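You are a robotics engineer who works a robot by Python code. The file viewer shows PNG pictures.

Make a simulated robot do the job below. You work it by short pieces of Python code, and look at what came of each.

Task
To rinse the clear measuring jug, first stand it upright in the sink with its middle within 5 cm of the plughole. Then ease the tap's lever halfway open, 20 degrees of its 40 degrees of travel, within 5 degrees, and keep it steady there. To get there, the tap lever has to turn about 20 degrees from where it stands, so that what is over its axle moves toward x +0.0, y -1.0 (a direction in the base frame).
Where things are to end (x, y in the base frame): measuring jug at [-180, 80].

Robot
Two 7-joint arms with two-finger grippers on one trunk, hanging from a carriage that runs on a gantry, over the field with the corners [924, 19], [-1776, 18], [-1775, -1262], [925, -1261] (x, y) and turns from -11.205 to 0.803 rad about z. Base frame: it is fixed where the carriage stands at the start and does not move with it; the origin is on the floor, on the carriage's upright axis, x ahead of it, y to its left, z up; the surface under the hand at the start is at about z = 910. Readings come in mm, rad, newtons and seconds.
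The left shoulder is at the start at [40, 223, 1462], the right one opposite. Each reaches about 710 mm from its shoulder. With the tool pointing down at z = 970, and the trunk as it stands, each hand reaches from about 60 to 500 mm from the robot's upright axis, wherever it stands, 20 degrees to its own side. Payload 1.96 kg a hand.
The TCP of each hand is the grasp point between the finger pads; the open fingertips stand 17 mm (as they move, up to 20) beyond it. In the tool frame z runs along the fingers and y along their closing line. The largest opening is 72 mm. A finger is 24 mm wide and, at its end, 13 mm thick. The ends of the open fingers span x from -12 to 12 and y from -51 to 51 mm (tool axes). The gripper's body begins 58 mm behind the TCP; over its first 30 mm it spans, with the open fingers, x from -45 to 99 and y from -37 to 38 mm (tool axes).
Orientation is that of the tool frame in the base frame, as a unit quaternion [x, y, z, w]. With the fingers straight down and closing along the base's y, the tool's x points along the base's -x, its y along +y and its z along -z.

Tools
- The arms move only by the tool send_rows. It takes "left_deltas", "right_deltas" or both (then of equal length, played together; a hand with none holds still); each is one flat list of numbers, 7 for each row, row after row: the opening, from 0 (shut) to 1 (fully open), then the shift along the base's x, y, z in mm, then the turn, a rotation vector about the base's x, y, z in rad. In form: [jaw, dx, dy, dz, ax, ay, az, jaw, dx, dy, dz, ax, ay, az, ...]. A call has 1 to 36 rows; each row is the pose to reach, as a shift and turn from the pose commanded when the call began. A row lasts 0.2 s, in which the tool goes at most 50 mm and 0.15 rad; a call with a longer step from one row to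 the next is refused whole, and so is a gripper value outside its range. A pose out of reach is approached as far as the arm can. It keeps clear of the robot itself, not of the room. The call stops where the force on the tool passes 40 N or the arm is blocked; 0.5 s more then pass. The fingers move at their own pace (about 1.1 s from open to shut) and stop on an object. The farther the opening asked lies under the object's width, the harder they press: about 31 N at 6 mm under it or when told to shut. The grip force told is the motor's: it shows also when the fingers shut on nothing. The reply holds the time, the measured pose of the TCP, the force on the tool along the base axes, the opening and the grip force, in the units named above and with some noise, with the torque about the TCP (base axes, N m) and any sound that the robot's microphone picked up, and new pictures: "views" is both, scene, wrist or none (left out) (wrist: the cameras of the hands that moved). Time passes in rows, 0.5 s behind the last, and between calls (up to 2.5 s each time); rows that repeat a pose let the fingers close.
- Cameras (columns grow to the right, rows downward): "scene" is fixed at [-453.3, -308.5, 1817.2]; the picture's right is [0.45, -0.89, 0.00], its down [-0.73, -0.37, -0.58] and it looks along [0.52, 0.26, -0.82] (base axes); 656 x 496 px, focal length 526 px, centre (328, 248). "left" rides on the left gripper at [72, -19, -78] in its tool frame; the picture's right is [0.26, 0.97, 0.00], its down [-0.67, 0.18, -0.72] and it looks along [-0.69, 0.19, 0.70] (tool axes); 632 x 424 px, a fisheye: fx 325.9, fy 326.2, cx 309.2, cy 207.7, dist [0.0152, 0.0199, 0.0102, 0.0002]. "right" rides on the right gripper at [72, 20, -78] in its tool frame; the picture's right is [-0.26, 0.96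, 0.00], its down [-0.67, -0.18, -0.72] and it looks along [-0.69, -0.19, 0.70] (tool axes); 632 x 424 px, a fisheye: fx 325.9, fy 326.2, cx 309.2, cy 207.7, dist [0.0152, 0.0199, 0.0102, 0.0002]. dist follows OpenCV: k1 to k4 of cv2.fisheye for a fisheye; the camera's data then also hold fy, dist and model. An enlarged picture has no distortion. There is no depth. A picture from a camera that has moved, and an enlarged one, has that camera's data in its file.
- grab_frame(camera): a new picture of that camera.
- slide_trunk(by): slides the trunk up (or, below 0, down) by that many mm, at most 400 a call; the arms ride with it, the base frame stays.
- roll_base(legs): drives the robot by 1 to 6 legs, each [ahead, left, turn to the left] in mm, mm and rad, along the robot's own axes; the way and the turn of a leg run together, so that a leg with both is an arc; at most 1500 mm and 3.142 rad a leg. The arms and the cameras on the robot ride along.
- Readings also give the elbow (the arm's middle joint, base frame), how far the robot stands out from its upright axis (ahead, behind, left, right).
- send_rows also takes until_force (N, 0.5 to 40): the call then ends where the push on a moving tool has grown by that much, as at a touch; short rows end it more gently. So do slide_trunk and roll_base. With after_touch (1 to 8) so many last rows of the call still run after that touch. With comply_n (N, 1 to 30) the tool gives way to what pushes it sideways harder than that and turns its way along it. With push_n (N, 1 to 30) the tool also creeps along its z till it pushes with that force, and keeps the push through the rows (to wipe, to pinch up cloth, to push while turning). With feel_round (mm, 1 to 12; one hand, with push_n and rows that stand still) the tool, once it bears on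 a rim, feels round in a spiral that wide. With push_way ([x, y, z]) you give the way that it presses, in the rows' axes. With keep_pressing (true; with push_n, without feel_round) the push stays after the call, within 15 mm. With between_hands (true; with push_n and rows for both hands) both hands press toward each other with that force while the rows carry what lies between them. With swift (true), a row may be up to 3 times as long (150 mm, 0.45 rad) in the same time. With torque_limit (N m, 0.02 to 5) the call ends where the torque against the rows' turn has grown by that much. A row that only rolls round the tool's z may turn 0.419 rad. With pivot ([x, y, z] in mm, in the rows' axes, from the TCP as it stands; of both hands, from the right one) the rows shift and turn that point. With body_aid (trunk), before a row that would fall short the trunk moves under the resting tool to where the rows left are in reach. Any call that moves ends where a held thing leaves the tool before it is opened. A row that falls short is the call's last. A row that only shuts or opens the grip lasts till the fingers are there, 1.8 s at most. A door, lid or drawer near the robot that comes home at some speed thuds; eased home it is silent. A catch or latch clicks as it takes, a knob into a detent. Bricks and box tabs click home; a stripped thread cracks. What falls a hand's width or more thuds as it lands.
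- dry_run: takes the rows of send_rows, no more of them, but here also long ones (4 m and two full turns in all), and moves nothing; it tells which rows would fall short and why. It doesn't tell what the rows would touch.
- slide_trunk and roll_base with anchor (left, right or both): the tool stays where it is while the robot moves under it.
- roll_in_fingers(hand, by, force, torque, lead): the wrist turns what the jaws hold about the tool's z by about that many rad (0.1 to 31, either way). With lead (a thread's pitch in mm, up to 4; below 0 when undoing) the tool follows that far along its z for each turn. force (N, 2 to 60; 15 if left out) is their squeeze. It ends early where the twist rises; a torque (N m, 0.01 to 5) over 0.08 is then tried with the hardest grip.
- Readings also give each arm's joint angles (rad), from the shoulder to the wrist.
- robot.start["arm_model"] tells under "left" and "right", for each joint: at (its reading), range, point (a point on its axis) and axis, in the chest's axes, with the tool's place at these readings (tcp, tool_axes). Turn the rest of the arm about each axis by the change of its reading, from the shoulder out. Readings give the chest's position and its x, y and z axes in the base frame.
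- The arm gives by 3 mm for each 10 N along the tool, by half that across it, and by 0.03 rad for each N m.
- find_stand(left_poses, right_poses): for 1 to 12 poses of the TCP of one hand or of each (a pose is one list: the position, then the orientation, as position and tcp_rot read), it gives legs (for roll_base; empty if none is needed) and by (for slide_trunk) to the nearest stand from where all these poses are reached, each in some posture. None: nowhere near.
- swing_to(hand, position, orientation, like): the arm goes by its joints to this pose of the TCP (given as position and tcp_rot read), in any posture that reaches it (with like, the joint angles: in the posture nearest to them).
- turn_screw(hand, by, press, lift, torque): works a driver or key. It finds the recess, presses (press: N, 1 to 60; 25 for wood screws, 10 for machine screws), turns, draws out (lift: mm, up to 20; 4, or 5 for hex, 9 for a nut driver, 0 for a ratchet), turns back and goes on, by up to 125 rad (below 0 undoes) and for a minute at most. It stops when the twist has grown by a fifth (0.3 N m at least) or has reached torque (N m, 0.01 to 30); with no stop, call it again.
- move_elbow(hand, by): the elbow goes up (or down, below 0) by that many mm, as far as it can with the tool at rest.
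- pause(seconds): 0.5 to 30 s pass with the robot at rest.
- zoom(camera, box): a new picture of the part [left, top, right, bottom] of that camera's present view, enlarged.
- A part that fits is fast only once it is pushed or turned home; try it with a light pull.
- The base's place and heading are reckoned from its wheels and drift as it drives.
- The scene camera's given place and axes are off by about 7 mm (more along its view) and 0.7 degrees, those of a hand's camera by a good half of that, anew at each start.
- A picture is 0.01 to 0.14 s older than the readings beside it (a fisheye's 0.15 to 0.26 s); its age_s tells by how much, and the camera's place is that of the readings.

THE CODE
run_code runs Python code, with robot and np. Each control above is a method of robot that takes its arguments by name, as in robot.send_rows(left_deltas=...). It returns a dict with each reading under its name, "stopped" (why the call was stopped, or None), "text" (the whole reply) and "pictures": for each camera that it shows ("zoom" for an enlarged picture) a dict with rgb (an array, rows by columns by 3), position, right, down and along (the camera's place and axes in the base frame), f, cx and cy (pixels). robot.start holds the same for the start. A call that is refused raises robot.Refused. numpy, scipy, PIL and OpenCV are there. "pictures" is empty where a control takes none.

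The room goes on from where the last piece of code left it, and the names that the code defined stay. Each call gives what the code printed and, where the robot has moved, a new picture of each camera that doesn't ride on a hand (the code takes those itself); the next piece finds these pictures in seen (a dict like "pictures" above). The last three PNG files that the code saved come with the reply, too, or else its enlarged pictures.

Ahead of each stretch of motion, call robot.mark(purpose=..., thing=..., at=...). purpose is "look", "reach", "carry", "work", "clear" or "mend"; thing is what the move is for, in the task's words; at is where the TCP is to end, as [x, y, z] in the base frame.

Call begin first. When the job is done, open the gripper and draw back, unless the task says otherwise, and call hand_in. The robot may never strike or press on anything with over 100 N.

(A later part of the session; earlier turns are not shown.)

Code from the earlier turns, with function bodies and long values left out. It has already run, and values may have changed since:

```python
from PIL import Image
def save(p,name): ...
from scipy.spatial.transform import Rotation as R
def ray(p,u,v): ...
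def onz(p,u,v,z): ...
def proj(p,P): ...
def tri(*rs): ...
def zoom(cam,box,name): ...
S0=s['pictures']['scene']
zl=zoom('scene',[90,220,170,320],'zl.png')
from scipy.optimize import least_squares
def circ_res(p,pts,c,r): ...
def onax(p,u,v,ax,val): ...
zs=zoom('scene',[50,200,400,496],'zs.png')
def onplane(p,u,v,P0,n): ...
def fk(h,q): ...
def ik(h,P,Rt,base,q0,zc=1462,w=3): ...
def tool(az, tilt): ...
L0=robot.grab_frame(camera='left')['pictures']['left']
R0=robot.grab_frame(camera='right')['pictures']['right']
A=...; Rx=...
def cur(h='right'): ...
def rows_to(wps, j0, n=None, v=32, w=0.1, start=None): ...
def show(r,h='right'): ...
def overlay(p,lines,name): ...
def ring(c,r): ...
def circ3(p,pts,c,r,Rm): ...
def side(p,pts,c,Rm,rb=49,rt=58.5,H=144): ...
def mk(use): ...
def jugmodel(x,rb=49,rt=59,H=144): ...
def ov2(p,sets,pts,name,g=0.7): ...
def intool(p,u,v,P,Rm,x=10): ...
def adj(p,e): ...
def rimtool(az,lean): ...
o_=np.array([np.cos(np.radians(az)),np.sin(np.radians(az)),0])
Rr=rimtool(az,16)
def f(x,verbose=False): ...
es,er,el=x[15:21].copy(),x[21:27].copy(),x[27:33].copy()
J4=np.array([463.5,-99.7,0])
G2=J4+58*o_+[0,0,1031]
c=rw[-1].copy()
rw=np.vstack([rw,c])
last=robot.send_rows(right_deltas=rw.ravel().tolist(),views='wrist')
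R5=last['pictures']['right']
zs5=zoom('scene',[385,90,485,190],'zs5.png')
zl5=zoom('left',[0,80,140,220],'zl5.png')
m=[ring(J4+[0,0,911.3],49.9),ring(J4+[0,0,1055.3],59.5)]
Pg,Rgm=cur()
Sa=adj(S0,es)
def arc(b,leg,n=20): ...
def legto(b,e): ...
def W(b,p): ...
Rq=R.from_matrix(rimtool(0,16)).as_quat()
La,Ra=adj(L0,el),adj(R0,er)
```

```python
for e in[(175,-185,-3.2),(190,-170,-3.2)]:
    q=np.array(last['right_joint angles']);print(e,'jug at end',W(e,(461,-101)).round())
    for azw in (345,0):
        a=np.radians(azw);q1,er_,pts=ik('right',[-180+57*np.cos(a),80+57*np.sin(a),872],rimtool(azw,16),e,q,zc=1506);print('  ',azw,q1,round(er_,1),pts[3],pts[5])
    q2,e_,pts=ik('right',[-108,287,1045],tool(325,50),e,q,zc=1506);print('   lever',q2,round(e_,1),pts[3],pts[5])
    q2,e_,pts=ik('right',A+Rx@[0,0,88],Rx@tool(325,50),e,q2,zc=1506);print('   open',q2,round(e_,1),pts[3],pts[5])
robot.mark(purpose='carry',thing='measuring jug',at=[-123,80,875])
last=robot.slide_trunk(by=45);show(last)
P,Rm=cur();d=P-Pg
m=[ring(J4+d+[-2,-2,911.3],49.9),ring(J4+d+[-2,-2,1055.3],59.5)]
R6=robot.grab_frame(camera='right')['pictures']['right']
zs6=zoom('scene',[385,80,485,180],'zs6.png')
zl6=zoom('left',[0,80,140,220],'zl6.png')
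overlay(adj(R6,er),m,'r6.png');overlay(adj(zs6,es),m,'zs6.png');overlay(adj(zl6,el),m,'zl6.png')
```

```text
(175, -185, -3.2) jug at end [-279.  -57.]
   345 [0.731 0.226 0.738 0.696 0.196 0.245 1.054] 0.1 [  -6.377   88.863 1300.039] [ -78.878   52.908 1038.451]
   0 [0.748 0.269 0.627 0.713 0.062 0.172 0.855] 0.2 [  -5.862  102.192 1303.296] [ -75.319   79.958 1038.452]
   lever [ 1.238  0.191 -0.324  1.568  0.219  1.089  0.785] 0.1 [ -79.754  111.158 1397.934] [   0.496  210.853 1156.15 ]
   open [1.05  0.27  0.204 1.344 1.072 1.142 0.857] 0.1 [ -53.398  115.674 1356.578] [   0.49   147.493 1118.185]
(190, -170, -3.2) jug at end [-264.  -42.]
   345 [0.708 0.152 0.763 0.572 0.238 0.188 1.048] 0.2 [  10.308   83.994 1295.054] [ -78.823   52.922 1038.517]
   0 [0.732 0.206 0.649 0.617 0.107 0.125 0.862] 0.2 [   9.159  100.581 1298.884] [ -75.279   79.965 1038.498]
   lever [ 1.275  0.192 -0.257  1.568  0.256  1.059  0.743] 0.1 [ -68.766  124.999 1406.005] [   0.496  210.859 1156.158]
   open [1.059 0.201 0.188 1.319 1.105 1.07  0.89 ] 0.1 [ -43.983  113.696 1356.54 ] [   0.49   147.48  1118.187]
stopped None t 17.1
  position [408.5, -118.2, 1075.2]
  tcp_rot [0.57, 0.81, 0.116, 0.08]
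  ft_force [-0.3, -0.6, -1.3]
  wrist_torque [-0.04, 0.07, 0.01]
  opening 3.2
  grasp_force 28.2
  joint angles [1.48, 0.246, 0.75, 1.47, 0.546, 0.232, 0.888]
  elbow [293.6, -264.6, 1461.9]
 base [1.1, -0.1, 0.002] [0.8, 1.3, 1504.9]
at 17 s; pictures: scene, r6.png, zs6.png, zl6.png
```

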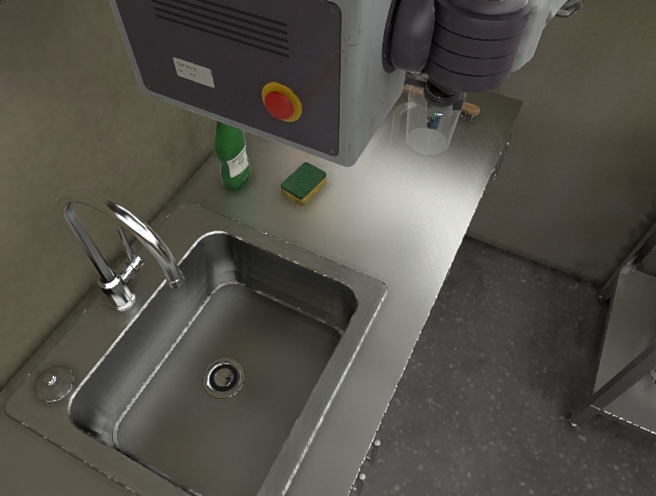

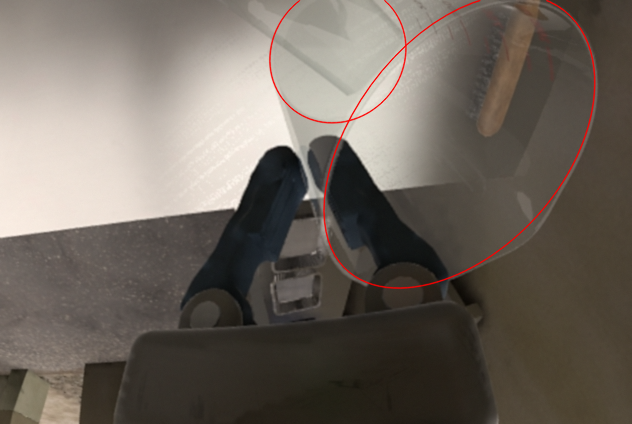

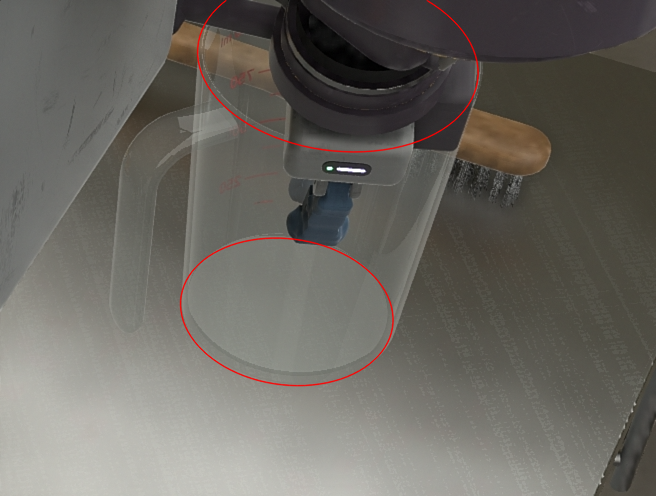

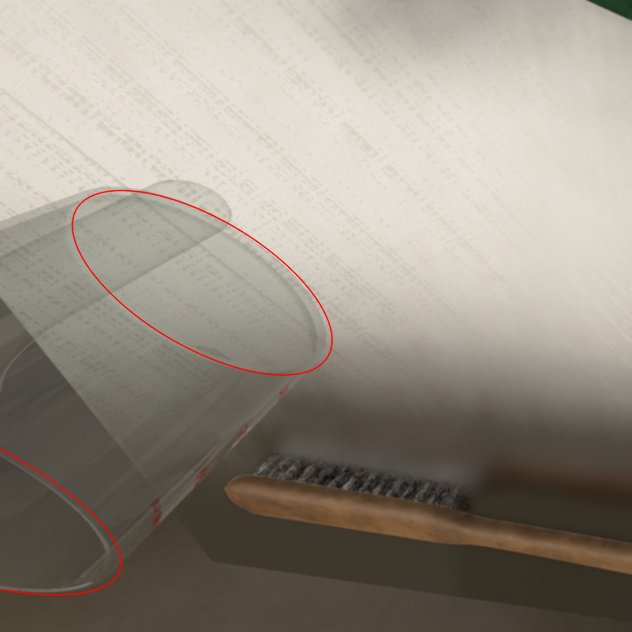

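```python
b0=last['robot x, y, heading'];m1=(120,-80,-1.6);e=(185,-175,-3.18)
robot.mark(purpose='carry',thing='measuring jug',at=[-123,80,875])
last=robot.roll_base(legs=[[float(v) for v in legto(b0,m1)]]);b1=last['robot x, y, heading'];print(b1,last['stopped'],last['time'])
if last['stopped'] is None and np.hypot(b1[0]-m1[0],b1[1]-m1[1])<30:
    last=robot.roll_base(legs=[[float(v) for v in legto(b1,e)]])
show(last);print(last['text'])
R7=robot.grab_frame(camera='right')['pictures']['right'];save(R7,'r7.png')
zs7=zoom('scene',[50,200,400,496],'zs7.png')
```

```text
[117.5, -77.6, -1.594] None 21.3
stopped None t 25.6
  position [-218.2, -38.5, 1077.3]
  tcp_rot [0.795, -0.59, -0.083, 0.114]
  ft_force [-0.2, -0.8, -1.9]
  wrist_torque [0.01, -0.08, 0.03]
  opening 3.2
  grasp_force 28.1
  joint angles [1.484, 0.248, 0.75, 1.475, 0.548, 0.234, 0.89]
  elbow [-94.3, 104.7, 1463.6]
 base [183.1, -179.7, 3.094] [185.1, -177.4, 1506.6]
time: 25.6
left_position: [-67.8, -446.8, 1226.3]
left_tcp_rot: [1.0, -0.026, 0.0, 0.0]
left_ft_force: [-0.1, 0.1, 0.4]
left_wrist_torque: [0.0, 0.02, 0.01]
left_opening: 72.2
left_grasp_force: 0.1
left_joint angles: [2.388, 0.192, -0.209, 2.452, -0.007, 0.084, -0.283]
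left_elbow: [-63.1, -440.6, 1672.6]
right_position: [-218.2, -38.5, 1077.3]
right_tcp_rot: [0.795, -0.59, -0.083, 0.114]
right_ft_force: [-0.2, -0.8, -1.9]
right_wrist_torque: [0.01, -0.08, 0.03]
right_opening: 3.2
right_grasp_force: 28.1
right_joint angles: [1.484, 0.248, 0.75, 1.475, 0.548, 0.234, 0.89]
right_elbow: [-94.3, 104.7, 1463.6]
trunk travel left (down, up): [-830.0, 10.0]
robot x, y, heading: [183.1, -179.7, 3.094]
stands out: [435.0, 94.0, 334.0, 339.0]
chest position: [185.1, -177.4, 1506.6]
chest axes: [[-0.9986, 0.0528, -0.0001], [-0.0528, -0.9986, 0.0], [-0.0001, 0.0, 1.0]]
at 26 s; pictures: scene, r7.png, zs7.png
```

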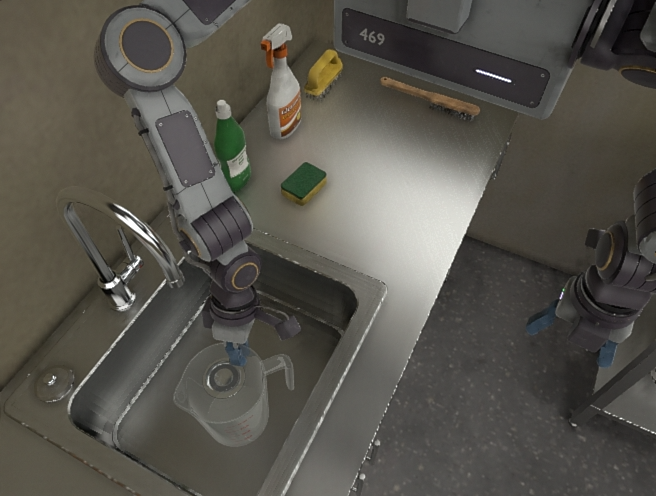

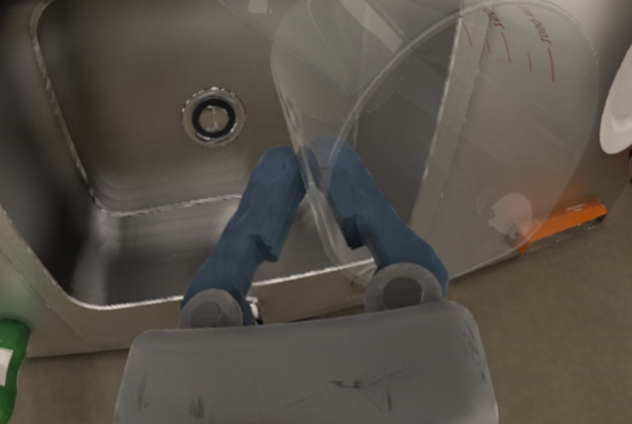

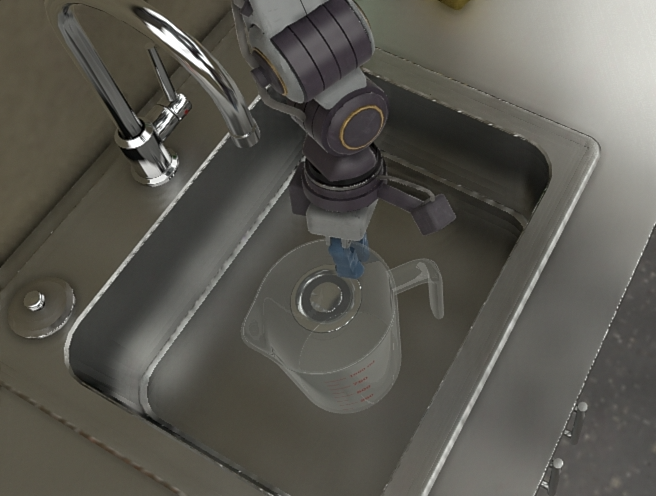

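```python
jt=Rgm.T@(J4+[-2,-2,911.3]-Pg);ja=Rgm.T@np.array([0,0,1.])
P,Rm=cur();cj=P+Rm@jt;print('jug by arm',cj,Rm@ja)
zs7=zoom('scene',[165,330,305,455],'zs7.png')
overlay(adj(zs7,es),[ring(cj,49.9),ring(cj+[0,0,144],59.5)],'zs7.png')
zp=zoom('right',[164,66,264,166],'zp.png')
L7=robot.grab_frame(camera='left')['pictures']['left'];save(L7,'l7.png')
print('plug',tri(ray(adj(R7,er),213.5,116),ray(adj(zs,es),326,298)))
for z in (740,760):print(onz(adj(R7,er),213.5,116,z),onz(adj(zs,es),326,298,z))
```

```text
jug by arm [-273.693  -53.179  957.26 ] [0.006 0.004 1.   ]
plug (array([-171.556,   93.221,  701.493]), [np.float64(3.1988149805596136), np.float64(3.1988149805596424)])
[-173.807   73.216  740.   ] [-180.339   82.447  740.   ]
[-174.512   64.57   760.   ] [-185.51    75.151  760.   ]
at 26 s; pictures: zs7.png, zp.png, l7.png
```

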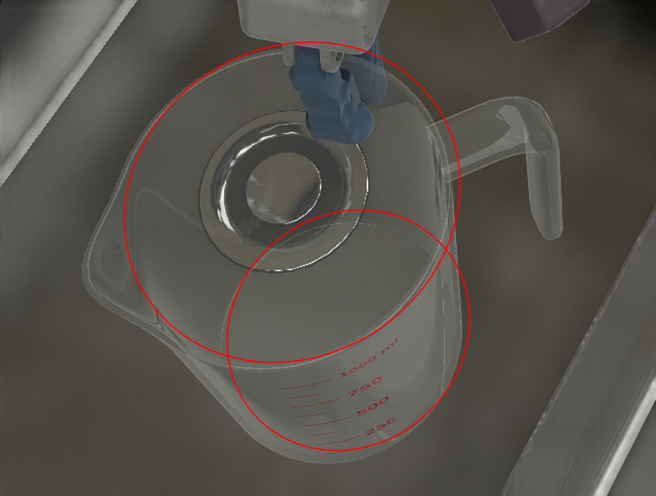

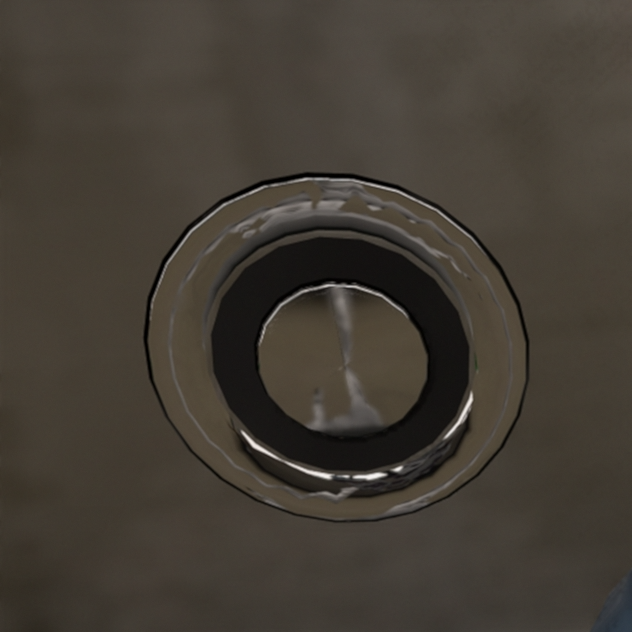

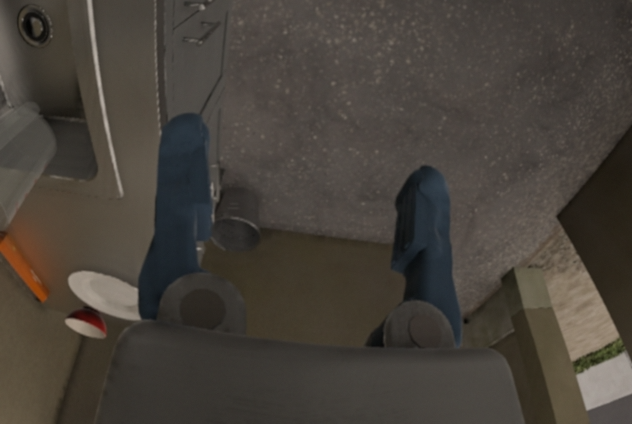

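```python
zpl=zoom('left',[5,0,65,60],'zpl.png')
pr=[(144,335),(175,240),(250,186),(330,173),(420,194),(495,260),(529,365),(500,450),(430,507),(350,521),(260,505),(180,432)]
ps=[(199,198),(217,148),(260,116),(368,183),(350,232),(310,263),(275,271),(225,251)]
for z in (700,715,730,745):
    print(z,least_squares(lambda x:circ3(adj(zp,er),pr,[x[0],x[1],z],x[2],np.eye(3)),[-175,80,45]).x,least_squares(lambda x:circ3(adj(zs7,es),ps,[x[0],x[1],z],x[2],np.eye(3)),[-175,80,45]).x,onz(adj(L7,el),34.5,25.5,z))
print(tri(ray(adj(R7,er),213.5,116),ray(adj(L7,el),34.5,25.5)))
```

```text
700 [-172.517   95.378   49.825] [-168.832   97.433   46.836] [-179.685  112.623  700.   ]
715 [-173.042   88.736   48.214] [-172.726   91.955   46.206] [-175.067   99.133  715.   ]
730 [-173.566   82.094   46.603] [-176.621   86.477   45.576] [-170.448   85.642  730.   ]
745 [-174.09    75.452   44.992] [-180.515   80.999   44.946] [-165.83    72.152  745.   ]
(array([-170.947,   77.258,  736.173]), [np.float64(3.4727963497546366), np.float64(3.4727963497547103)])
at 26 s; pictures: zpl.png
```

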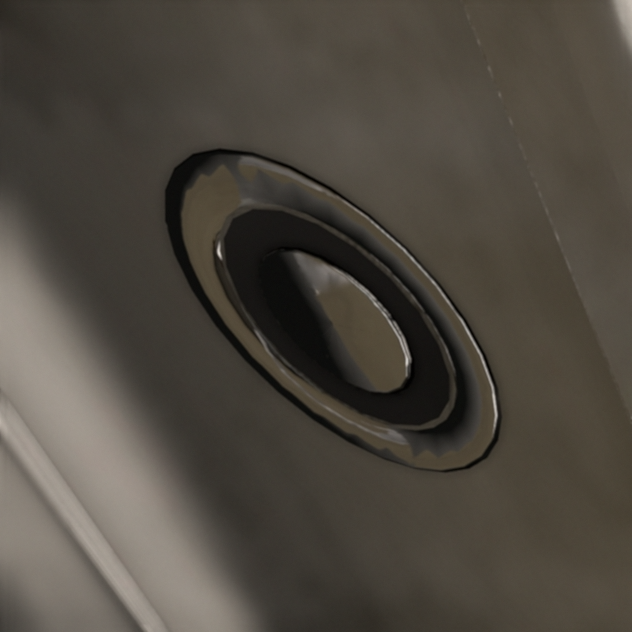

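```python
Rp=rimtool(12,16)
ax=Rp@ja;Rp=R.from_rotvec(np.cross(ax,[0,0,1.])).as_matrix()@Rp
Pp=np.array([-174,77,743.])-Rp@jt;print(Pp)
P,Rm=cur()
rw=rows_to([([-140,-8,985],Rp,0),(Pp+[0,0,22],Rp,0)],0,v=30)
t=rw[-1].copy();t[3]-=35
dr=robot.dry_run(right_deltas=np.vstack([rw,t]).ravel().tolist())['text'];print(len(rw),dr)
sp=np.array([[-174,98,1105],[-174,98,1150],[-174,100,1205],[-174,115,1235],[-174,135,1251],[-174,180,1265],[-174,231,1256],[-174,279,1209],[-174,288,1156],[-174,288,1100],[-174,288,1050]])
def seg(a,b,p):
    t=np.clip((p-a)@(b-a)/((b-a)@(b-a)),0,1);return np.linalg.norm(p-a-t[:,None]*(b-a),axis=1).min()
def check(rw,step=2):
    P,Rm=cur();q=np.array(last['right_joint angles']);c=last['chest position'];ca=last['chest axes'][0];b=(c[0],c[1],np.arctan2(ca[1],ca[0]))
    for i,r_ in enumerate(rw):
        Pi=P+r_[1:4];Ri=R.from_rotvec(r_[4:]).as_matrix()@Rm
        q,e_,pts=ik('right',Pi,Ri,b,q,zc=c[2])
        if (len(rw)-1-i)%step==0: print(Pi.round(),'err',round(e_,1),'fore',round(seg(pts[3],pts[5],sp)),'hand',round(seg(pts[5],Pi,sp)),'elbow',pts[3].round(),q.round(2))
check(rw)
if dr.startswith('every row'):
    robot.mark(purpose='carry',thing='measuring jug',at=Pp.tolist())
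    last=robot.send_rows(right_deltas=rw.ravel().tolist(),views='wrist');show(last)
    R8=last['pictures']['right'];save(R8,'r8.png')
    zs8=zoom('scene',[150,290,300,430],'zs8.png')
    zl8=zoom('left',[0,0,110,130],'zl8.png')
```

```text
[-118.163   86.519  863.4  ]
13 right hand would fall short: row 14 (row 14: the arm is stretched; short by 7.0 mm and 0.0 rad; the last pose is in reach with the trunk moved by -50.0 mm; with body_aid the robot looks for a place from which the rows are in reach)
[-212.  -38. 1072.] err 0.0 fore 124 hand 126 elbow [ -94.  106. 1460.] [1.47 0.25 0.75 1.48 0.54 0.25 0.9 ]
[-185.  -33. 1047.] err 0.0 fore 118 hand 125 elbow [ -90.  109. 1442.] [1.4  0.26 0.72 1.51 0.5  0.34 0.92]
[-154.  -20. 1010.] err 0.0 fore 112 hand 121 elbow [ -80.  114. 1416.] [1.29 0.28 0.68 1.49 0.42 0.43 0.91]
[-135.    1.  970.] err 0.0 fore 109 hand 117 elbow [ -65.  116. 1386.] [1.17 0.28 0.61 1.38 0.28 0.42 0.85]
[-124.   34.  931.] err 0.0 fore 110 hand 110 elbow [ -47.  120. 1359.] [1.04 0.3  0.55 1.2  0.14 0.35 0.78]
[-119.   67.  901.] err 0.0 fore 108 hand 110 elbow [ -26.  121. 1334.] [0.92 0.3  0.52 0.98 0.04 0.24 0.74]
[-118.   87.  885.] err 0.0 fore 111 hand 115 elbow [ -11.  119. 1319.] [ 0.84  0.3   0.51  0.82 -0.01  0.15  0.74]
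at 26 s; pictures: scene
```

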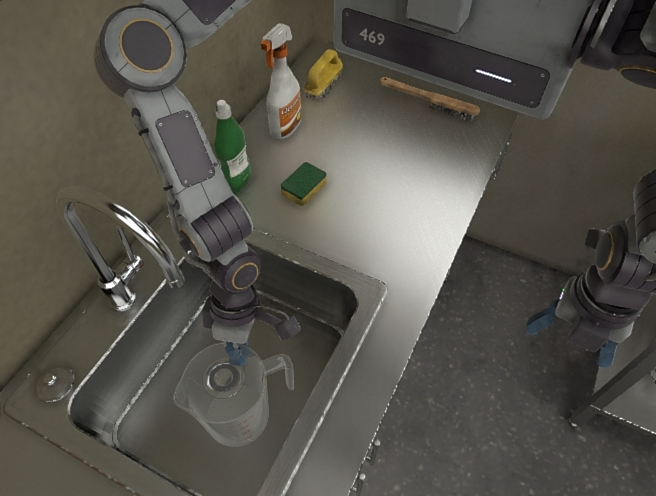

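```python
rw=rows_to([([-138,-8,985],Rp,0),(Pp+[0,0,25],Rp,0)],0,v=28)
robot.mark(purpose='carry',thing='measuring jug',at=Pp.tolist())
last=robot.send_rows(right_deltas=rw.ravel().tolist(),views='wrist');show(last)
R8=last['pictures']['right'];save(R8,'r8.png')
zs8=zoom('scene',[150,290,300,430],'zs8.png')
zl8=zoom('left',[0,0,110,130],'zl8.png')
P,Rm=cur();cj=P+Rm@jt;print(cj,Rm@ja)
overlay(adj(zs8,es),[ring(cj+[-4,0,0],49.9),ring(cj+[-4,0,144],59.5)],'zs8.png')
overlay(adj(R8,er),[ring(cj,49.9),ring(cj+[0,0,144],59.5),ring([-174,77,743],45)],'r8.png')
```

```text
stopped None t 28.9
  position [-116.7, 87.2, 888.4]
  tcp_rot [0.771, -0.621, -0.086, 0.106]
  ft_force [-0.2, 0.1, -2.2]
  wrist_torque [0.02, -0.04, 0.01]
  opening 3.2
  grasp_force 27.6
  joint angles [0.853, 0.304, 0.497, 0.857, -0.014, 0.166, 0.738]
  elbow [-14.4, 121.6, 1322.2]
 base [183.1, -179.7, 3.094] [185.0, -177.4, 1506.6]
[-172.225   77.627  767.86 ] [-0.002 -0.002  1.   ]
at 29 s; pictures: scene, zl8.png, zs8.png, r8.png
```

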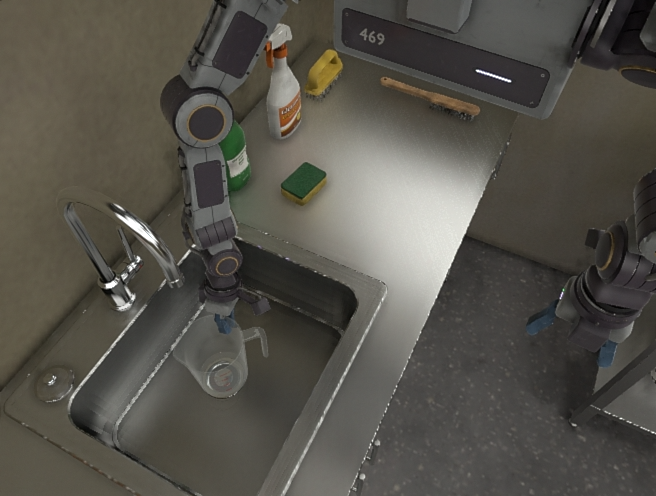

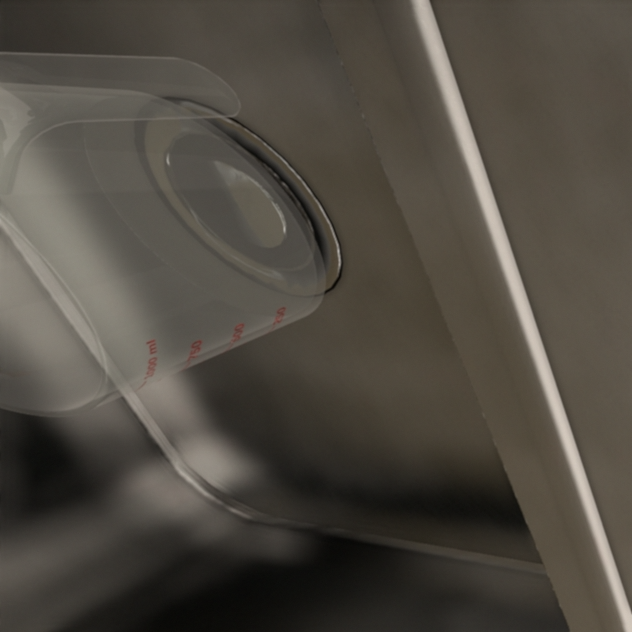

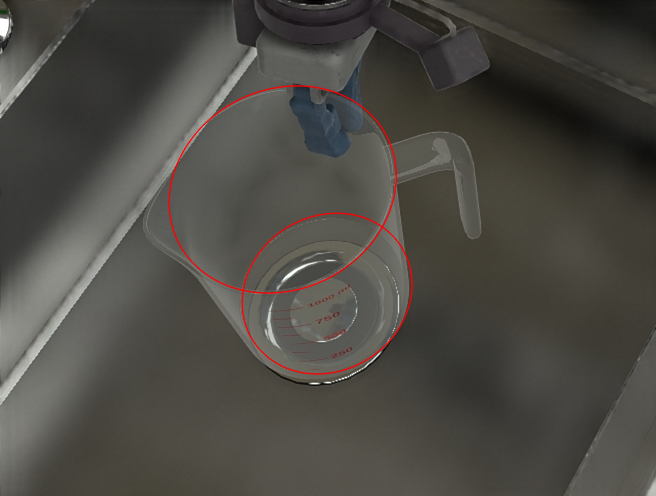

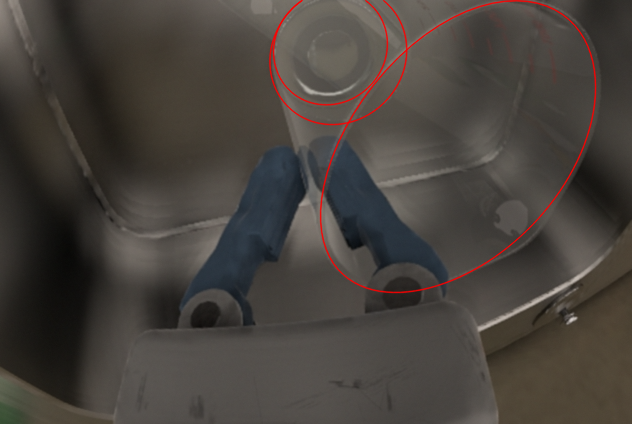

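```python
robot.mark(purpose='carry',thing='measuring jug',at=Pp.tolist())
last=robot.slide_trunk(by=-36,until_force=3);show(last)
P,Rm=cur();cj=P+Rm@jt;print(cj,Rm@ja)
R9=robot.grab_frame(camera='right')['pictures']['right']
zs9=zoom('scene',[150,290,300,430],'zs9.png')
zl9=zoom('left',[0,0,110,130],'zl9.png')
overlay(adj(R9,er),[ring(cj,49.9),ring(cj+[0,0,144],59.5)],'r9.png')
```

```text
stopped the force on the tool changed by as much as was asked; the commanded pose is now the measured one t 31.3
  position [-116.8, 86.4, 861.0]
  tcp_rot [0.771, -0.622, -0.086, 0.106]
  ft_force [0.5, -0.1, 0.3]
  wrist_torque [0.03, -0.09, -0.01]
  opening 3.2
  grasp_force 27.8
  joint angles [0.855, 0.304, 0.496, 0.857, -0.012, 0.164, 0.74]
  elbow [-11.4, 118.8, 1293.9]
 base [183.1, -179.7, 3.094] [185.7, -179.4, 1480.1]
[-172.315   76.892  740.45 ] [-0.002 -0.002  1.   ]
at 31 s; pictures: scene, zs9.png, zl9.png, r9.png
```

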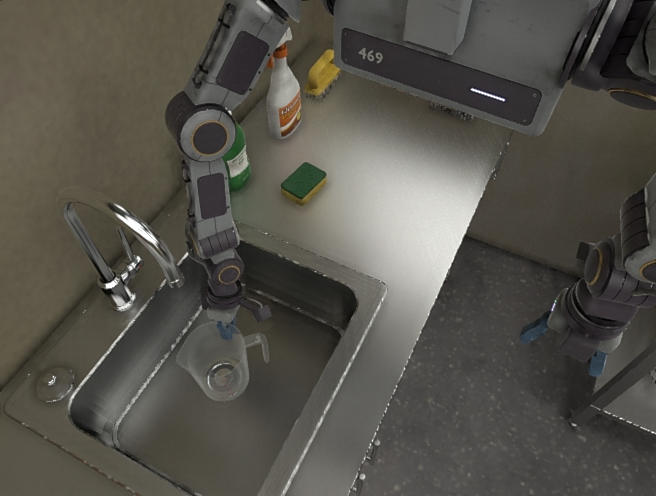

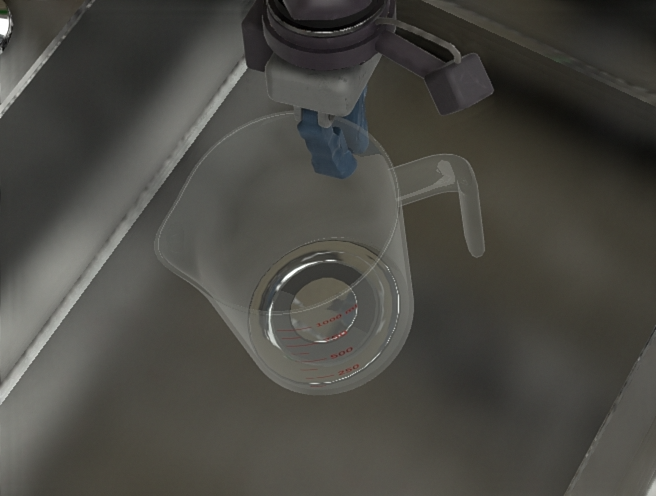

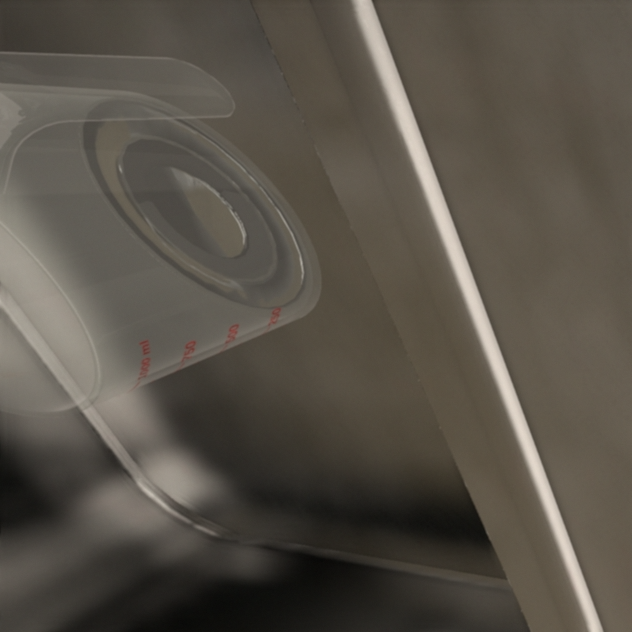

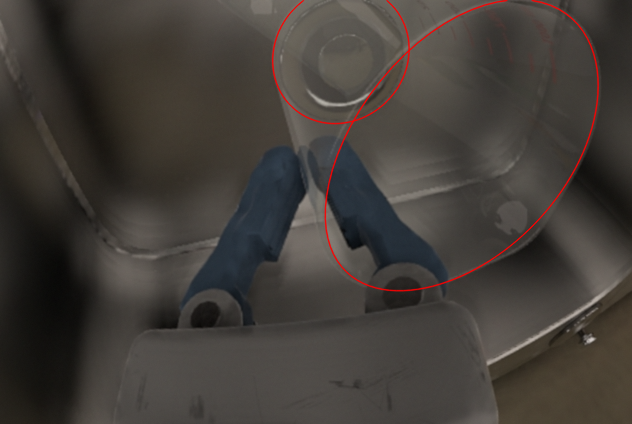

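```python
zla=adj(zl,es)
fl=[(215,400),(228,433),(260,451),(300,451),(335,430),(355,392),(352,365)]
for z in(912,916): print('flange',least_squares(lambda x:circ3(zla,fl,[x[0],x[1],z],x[2],np.eye(3)),[-175,287,28]).x)
for n,(u,v) in dict(top=(277,42),root=(340,193),cap=(362,212),gap=(325,245),body=(225,290)).items(): print(n,onax(zla,u,v,1,286))
Rl=tool(325,50);Gl=np.array([-108,283,1043.])
P,Rm=cur();pre=Gl-62*Rl[:,2]
Rh=R.from_rotvec(0.45*R.from_matrix(Rl@Rm.T).as_rotvec()).as_matrix()@Rm
rwA=np.array([[j,0,0,0,0,0,0] for j in(0.45,)])
rwB=rows_to([(P-68*Rm[:,2],Rm,0.45),([-68,160,1030],Rh,0.48),(pre,Rl,0.5)],0.45,v=32,w=0.11)
print(len(rwB),pre,robot.dry_run(right_deltas=np.vstack([rwA,rwB]).ravel().tolist())['text']);check(rwB)
print(np.linalg.norm(np.diff(rwB[:,1:4],axis=0),axis=1).max(),np.linalg.norm(np.diff(rwB[:,4:],axis=0),axis=1).max())
```

```text
flange [-179.744  289.25    27.047]
flange [-180.978  286.597   26.928]
top [-113.343  286.    1066.249]
root [-119.878  286.     977.56 ]
cap [-115.437  286.     958.376]
gap [-136.032  286.     962.674]
body [-179.721  286.     991.804]
17 [ -69.095  255.758 1082.853] every row is in reach
[-115.   86.  869.] err 0.0 fore 116 hand 126 elbow [ -19.  126. 1304.] [ 0.9   0.33  0.49  0.94 -0.01  0.2   0.73]
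[-106.   88.  900.] err 0.0 fore 117 hand 120 elbow [ -35.  148. 1335.] [ 1.04  0.41  0.46  1.21 -0.    0.32  0.71]
[-94.  94. 942.] err 0.0 fore 126 hand 121 elbow [ -45.  173. 1374.] [1.21 0.51 0.41 1.5  0.01 0.44 0.67]
[-78. 121. 990.] err 0.0 fore 140 hand 129 elbow [ -50.  190. 1414.] [1.39 0.57 0.3  1.78 0.07 0.66 0.56]
[ -68.  159. 1029.] err 0.0 fore 156 hand 139 elbow [ -55.  194. 1441.] [1.52 0.57 0.16 1.96 0.1  0.9  0.44]
[ -68.  191. 1054.] err 0.0 fore 163 hand 144 elbow [ -61.  187. 1455.] [1.58 0.53 0.02 2.02 0.05 1.05 0.35]
[ -68.  221. 1072.] err 0.0 fore 165 hand 127 elbow [ -72.  170. 1457.] [ 1.59  0.43 -0.14  2.04 -0.03  1.17  0.31]
[ -69.  244. 1081.] err 0.0 fore 164 hand 116 elbow [ -78.  156. 1448.] [ 1.55  0.36 -0.24  2.02 -0.06  1.27  0.31]
[ -69.  256. 1083.] err 0.0 fore 163 hand 111 elbow [ -78.  152. 1441.] [ 1.52  0.34 -0.28  1.99 -0.07  1.31  0.31]
30.22269574536842 0.14125863058460048
at 31 s; pictures: scene
```

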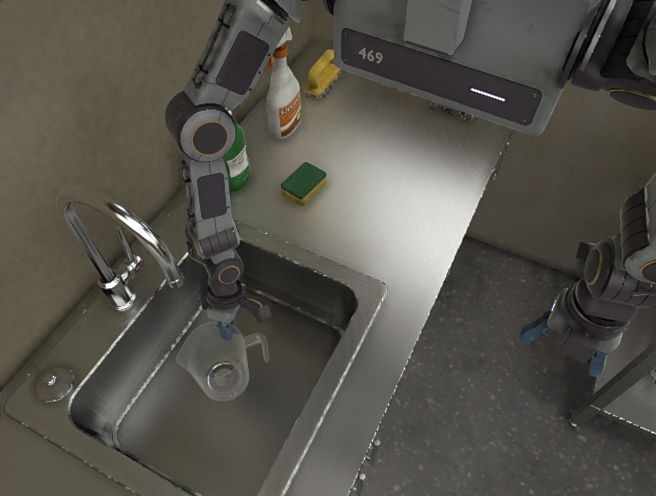

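```python
robot.mark(purpose='clear',thing='measuring jug',at=(P-68*Rm[:,2]).tolist())
rw=np.vstack([rwA,rows_to([(P-60*Rm[:,2],Rm,0.45)],0.45,n=4)])
last=robot.send_rows(right_deltas=rw.ravel().tolist());show(last)
if last['stopped'] is None:
    robot.mark(purpose='reach',thing='tap lever',at=Gl.tolist())
    rw=rows_to([([-70,150,1025],Rh,0.48),(pre,Rl,0.5)],0.45,v=32,w=0.105)
    last=robot.send_rows(right_deltas=rw.ravel().tolist(),views='wrist');show(last)
    R10=last['pictures']['right'];save(R10,'r10.png')
    z10=zoom('right',[170,0,430,260],'z10.png')
    zs10=zoom('scene',[80,170,230,320],'zs10.png')
```

```text
stopped None t 33.5
  position [-99.5, 90.3, 918.2]
  tcp_rot [0.771, -0.621, -0.086, 0.106]
  ft_force [-0.3, 0.0, 0.0]
  wrist_torque [0.01, 0.0, 0.0]
  opening 32.0
  grasp_force 0.2
  joint angles [1.117, 0.457, 0.442, 1.356, 0.0, 0.377, 0.693]
  elbow [-42.0, 162.7, 1352.2]
 base [183.1, -179.7, 3.094] [185.7, -179.4, 1480.2]
stopped None t 36.9
  position [-71.0, 255.7, 1084.4]
  tcp_rot [0.864, -0.273, -0.403, -0.126]
  ft_force [-0.2, -0.6, 0.3]
  wrist_torque [0.0, -0.01, -0.03]
  opening 34.8
  grasp_force 0.1
  joint angles [1.522, 0.326, -0.271, 1.995, -0.019, 1.309, 0.356]
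  elbow [-80.8, 151.1, 1442.9]
 base [183.1, -179.7, 3.094] [185.7, -179.3, 1480.2]
at 37 s; pictures: scene, r10.png, z10.png, zs10.png
```

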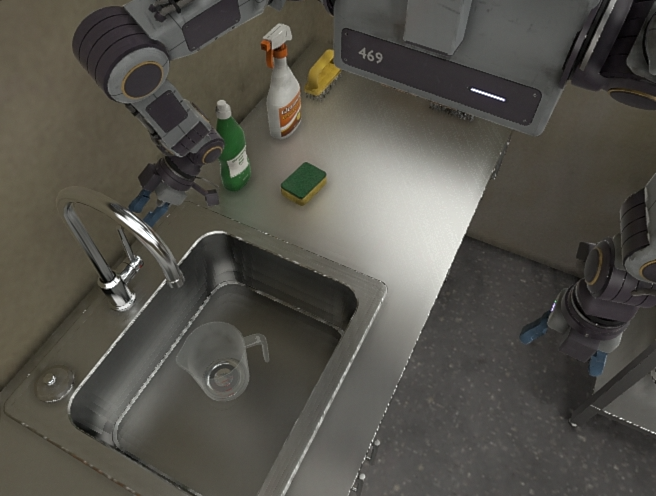

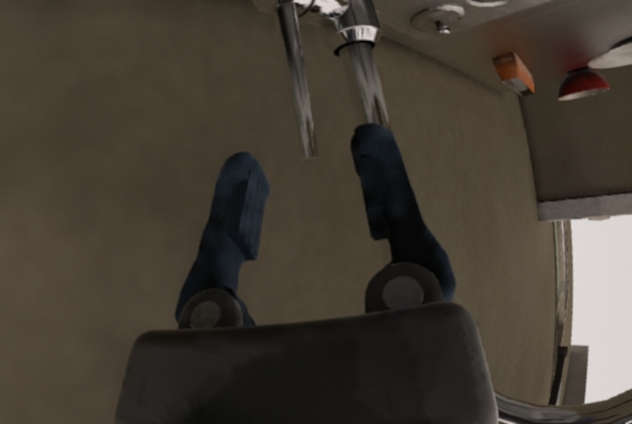

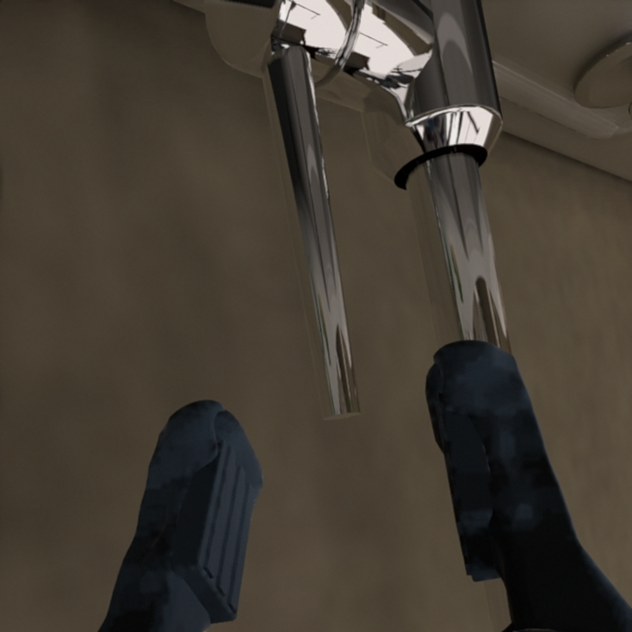

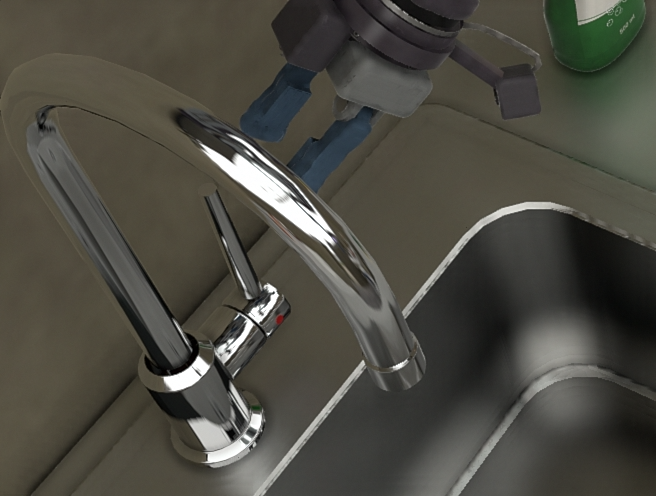

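```python
def bright(p,name,g=0.55): Image.fromarray((255*(p['rgb']/255.)**g).astype(np.uint8)).save(name)
BOX=[100,212,180,288]
zc0=zoom('scene',BOX,'zc0.png');bright(zc0,'zc0.png');bright(z10,'z10.png')
def sadj(p,dr=(4.5,-2,0)):
    q=adj(p,es);q['position']=q['position']+np.array(dr);return q
top,e1=tri(ray(sadj(zl),277,42),ray(adj(z10,er),341,416));root,e2=tri(ray(sadj(zl),338,192),ray(adj(z10,er),287,62))
print(top,e1,root,e2)
P,Rm=cur()
print('top in tool',Rm.T@(top-P),'root',Rm.T@(root-P))
for nm,p in(('adj',adj(z10,er)),('raw',z10)):
    print(nm,[intool(p,*q,P,Rm,x=x_).round(1) for q,x_ in[((199,572),10),((466,575),10)]])
for nm,p in(('adj',adj(R10,er)),('raw',R10)):
    print(nm,[intool(p,*q,P,Rm,x=x_).round(1) for q,x_ in[((205,315),16),((403,292),16)]])
print('rod width',np.linalg.norm(onplane(adj(z10,er),322,418,top,z10['along'])-onplane(adj(z10,er),360,413,top,z10['along'])),np.linalg.norm(onplane(adj(z10,er),262,70,root,z10['along'])-onplane(adj(z10,er),312,62,root,z10['along'])))
```

```text
[-106.854  286.805 1066.121] [np.float64(2.4542917826326156), np.float64(2.454291782632837)] [-114.206  287.885  976.997] [np.float64(2.0673163443908527), np.float64(2.0673163443909024)]
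top in tool [-16.378  -4.95   47.9  ] root [ 47.6    -1.823 110.313]
adj [array([ 10. , -21.7, -22.7]), array([ 10. ,  17.4, -31.7])]
raw [array([ 10. , -17.5, -19.8]), array([ 10. ,  18.6, -28. ])]
adj [array([ 16. , -24.2, -52.2]), array([ 16. ,  22.5, -52.5])]
raw [array([ 16. , -19.5, -47.2]), array([ 16. ,  23.3, -47.4])]
rod width 9.591024382858738 12.63251373822987
at 37 s; pictures: zc0.png, z10.png
```

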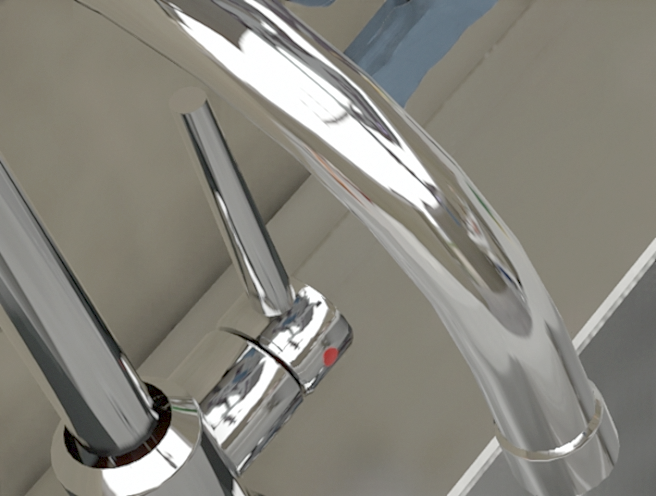

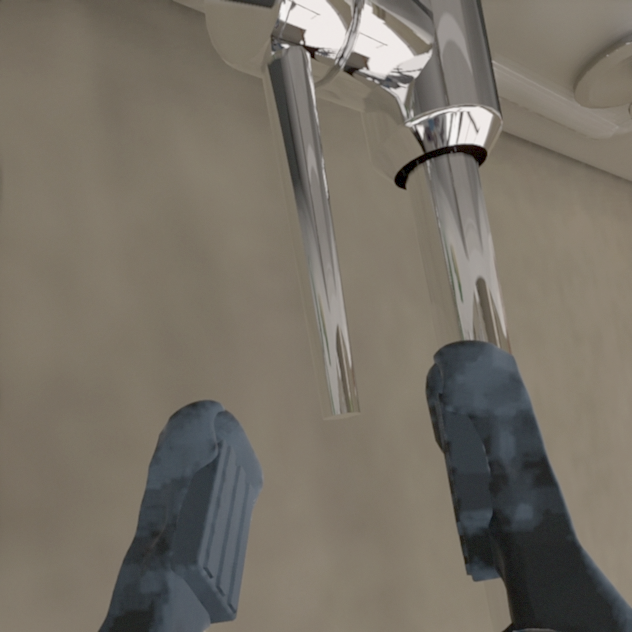

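```python
top,e1=tri(ray(sadj(zc0),188,100),ray(adj(z10,er),341,416));root,e2=tri(ray(sadj(zc0),273,300),ray(adj(z10,er),287,62))
print(top,e1,root,e2)
def onray(p,u,v,X):
    o,d=ray(p,u,v);return o+d*((X-o)@d)
top=onray(adj(z10,er),341,416,top)+0.9*Rm[:,1];root=onray(adj(z10,er),287,62,root)+0.9*Rm[:,1];print(top,root)
Cl=top+(root-top)*(24/np.linalg.norm(root-top));Gl=Cl+2*Rl[:,2];print(Gl)
robot.mark(purpose='reach',thing='tap lever',at=Gl.tolist())
rw=rows_to([(Gl,Rl,0.4)],0.5,n=6)
last=robot.send_rows(right_deltas=rw.ravel().tolist(),views='wrist');show(last)
R11=last['pictures']['right'];bright(R11,'r11.png')
z11=zoom('right',[160,20,460,320],'z11.png');bright(z11,'z11.png')
zc1=zoom('scene',BOX,'zc1.png');bright(zc1,'zc1.png')
```

```text
[-107.111  288.359 1066.881] [np.float64(1.184754454232505), np.float64(1.1847544542324482)] [-113.845  288.307  977.653] [np.float64(1.2691229084660716), np.float64(1.2691229084662479)]
[-107.064  288.293 1067.681] [-114.116  288.533  978.444]
[-110.21   289.236 1042.47 ]
stopped None t 38.6
  position [-109.8, 288.8, 1041.5]
  tcp_rot [0.865, -0.272, -0.402, -0.129]
  ft_force [-0.5, 0.2, 0.8]
  wrist_torque [0.0, -0.01, 0.04]
  opening 28.1
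  grasp_force 0.0
  joint angles [1.4, 0.358, -0.243, 1.669, -0.023, 1.1, 0.36]
  elbow [-73.3, 157.6, 1411.5]
 base [183.1, -179.7, 3.094] [185.7, -179.4, 1480.2]
at 39 s; pictures: scene, r11.png, z11.png, zc1.png
```

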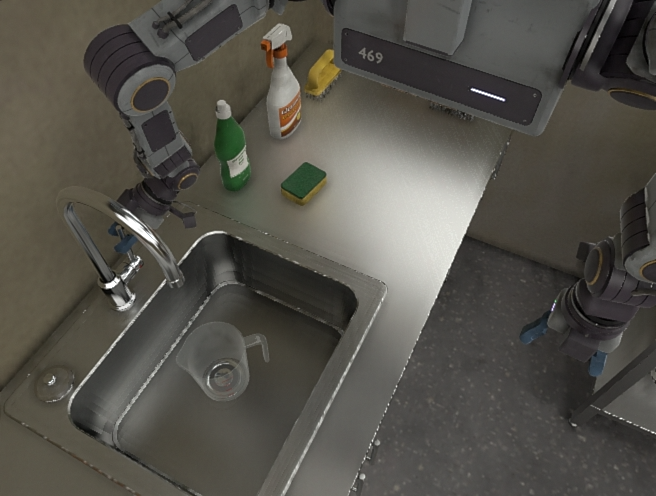

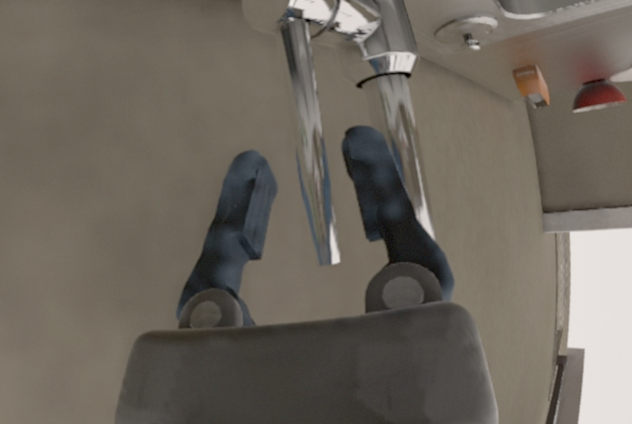

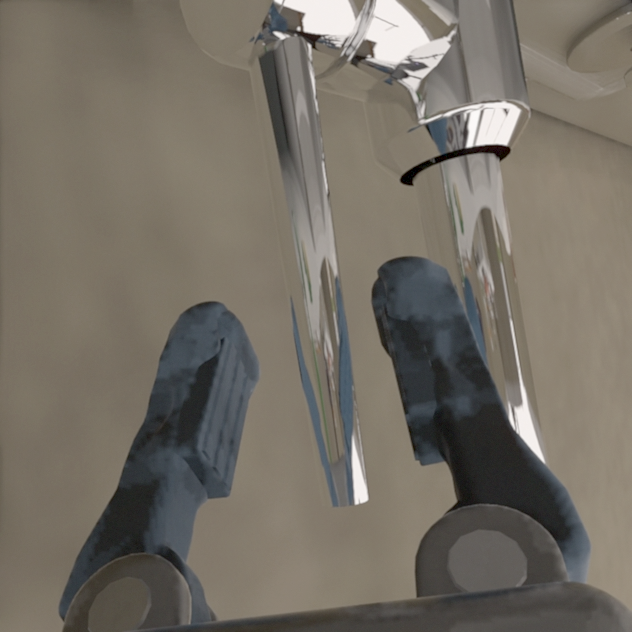

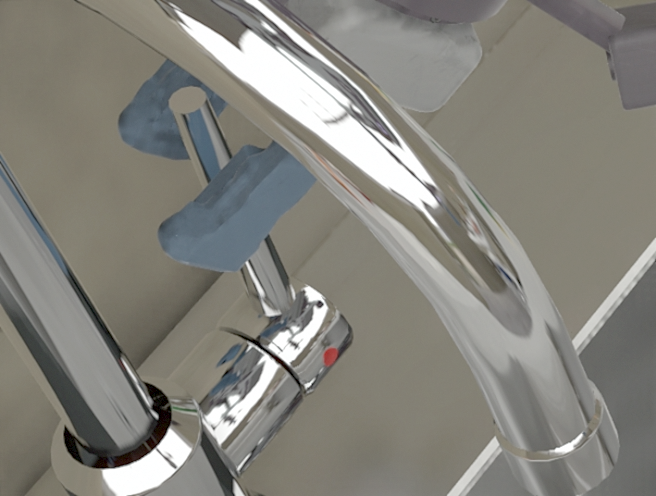

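```python
P,Rm=cur()
t2,e1=tri(ray(adj(z11,er),349,503),ray(adj(z10,er),341,416));print(t2,e1,Rm.T@(t2-P))
t3_,e1=tri(ray(adj(z11,er),349,503),ray(adj(z10,er),341,416),ray(sadj(zc0),188,100));print(t3_,e1,Rm.T@(t3_-P))
r3_,e1=tri(ray(adj(z11,er),281,58),ray(adj(z10,er),287,62),ray(sadj(zc0),273,300));print(r3_,e1,Rm.T@(r3_-P))
Ax=np.array([-112,288.5,958.5])
def arcrows(deg,n,jaw):
    P,Rm=cur();t=np.arange(1,n+1)/n;e=(3*t**2-2*t**3)*0.8+0.2*t
    return np.array([np.r_[jaw,Ax+R.from_rotvec([a,0,0]).apply(P-Ax)-P,a,0,0] for a in np.radians(deg)*e])
rw=arcrows(20,12,0.08);print(rw[-1],robot.dry_run(right_deltas=rw.ravel().tolist())['text']);check(rw,4)
gp=[(218,330),(240,335),(265,352),(290,374),(303,395)]
Ry=R.from_euler('y',90,degrees=True).as_matrix()
a=least_squares(lambda x:circ3(sadj(zc0),gp,[x[0],288.5,x[1]],x[2],Ry)+[(x[1]+x[2]-978)/1.0],[-130,958,20]);print('hub',a.x,a.fun)
```

```text
[-105.133  286.754 1067.881] [np.float64(0.6576419343711458), np.float64(0.6576419343712672)] [-16.97   -1.122 -20.801]
[-107.05   287.857 1067.593] [np.float64(0.8405430054980118), np.float64(1.1992389925685818), np.float64(1.435911347799149)] [-18.168  -0.923 -18.931]
[-113.809  288.405  977.837] [np.float64(0.39398404195555986), np.float64(1.0747557548193698), np.float64(1.4650007492998174)] [46.745  2.91  43.309]
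[  0.08    0.    -28.406  -4.903   0.349   0.      0.   ] every row is in reach
[-110.  281. 1041.] err 0.0 fore 141 hand 65 elbow [ -63.  169. 1410.] [ 1.39  0.44 -0.06  1.66  0.19  1.16  0.3 ]
[-110.  268. 1039.] err 0.0 fore 150 hand 68 elbow [ -42.  190. 1392.] [1.29 0.57 0.26 1.61 0.48 1.29 0.18]
[-110.  260. 1037.] err 0.0 fore 156 hand 71 elbow [ -28.  197. 1375.] [1.19 0.62 0.45 1.56 0.6  1.38 0.09]
hub [-129.131  960.636   17.217] [ 0.592 -0.373 -0.027 -0.116 -0.003 -0.148]
at 39 s; pictures: scene
```

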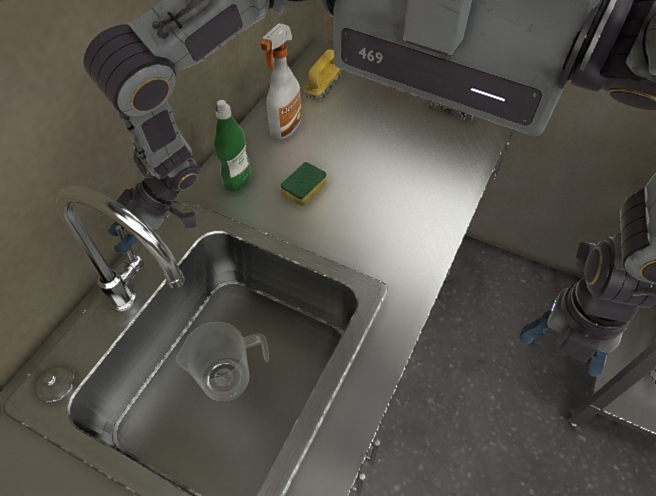

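```python
Ax=np.array([-112,288.3,960.])
robot.mark(purpose='work',thing='tap lever',at=[-110,261,1037])
last=robot.send_rows(right_deltas=[0.08,0,0,0,0,0,0]);show(last)
if last['stopped'] is None and 6.8<last['right_opening']<14 and np.linalg.norm(last['right_ft_force'])<15:
    rw=arcrows(20.3,12,0.08)
    last=robot.send_rows(right_deltas=rw.ravel().tolist(),until_force=25,views='wrist');show(last);print(last['text'][-250:])
z12=zoom('right',[160,20,460,320],'z12.png');bright(z12,'z12.png')
zc2=zoom('scene',BOX,'zc2.png');bright(zc2,'zc2.png')
```

```text
stopped None t 39.9
  position [-114.9, 288.5, 1041.2]
  tcp_rot [0.863, -0.273, -0.407, -0.125]
  ft_force [-7.9, 0.4, 0.8]
  wrist_torque [0.0, 0.11, -0.01]
  opening 5.2
  grasp_force 19.0
  joint angles [1.398, 0.356, -0.244, 1.66, -0.031, 1.101, 0.363]
  elbow [-71.9, 153.6, 1412.5]
 base [183.0, -179.6, 3.094] [183.0, -177.9, 1480.4]
at 40 s; pictures: scene, z12.png, zc2.png
```

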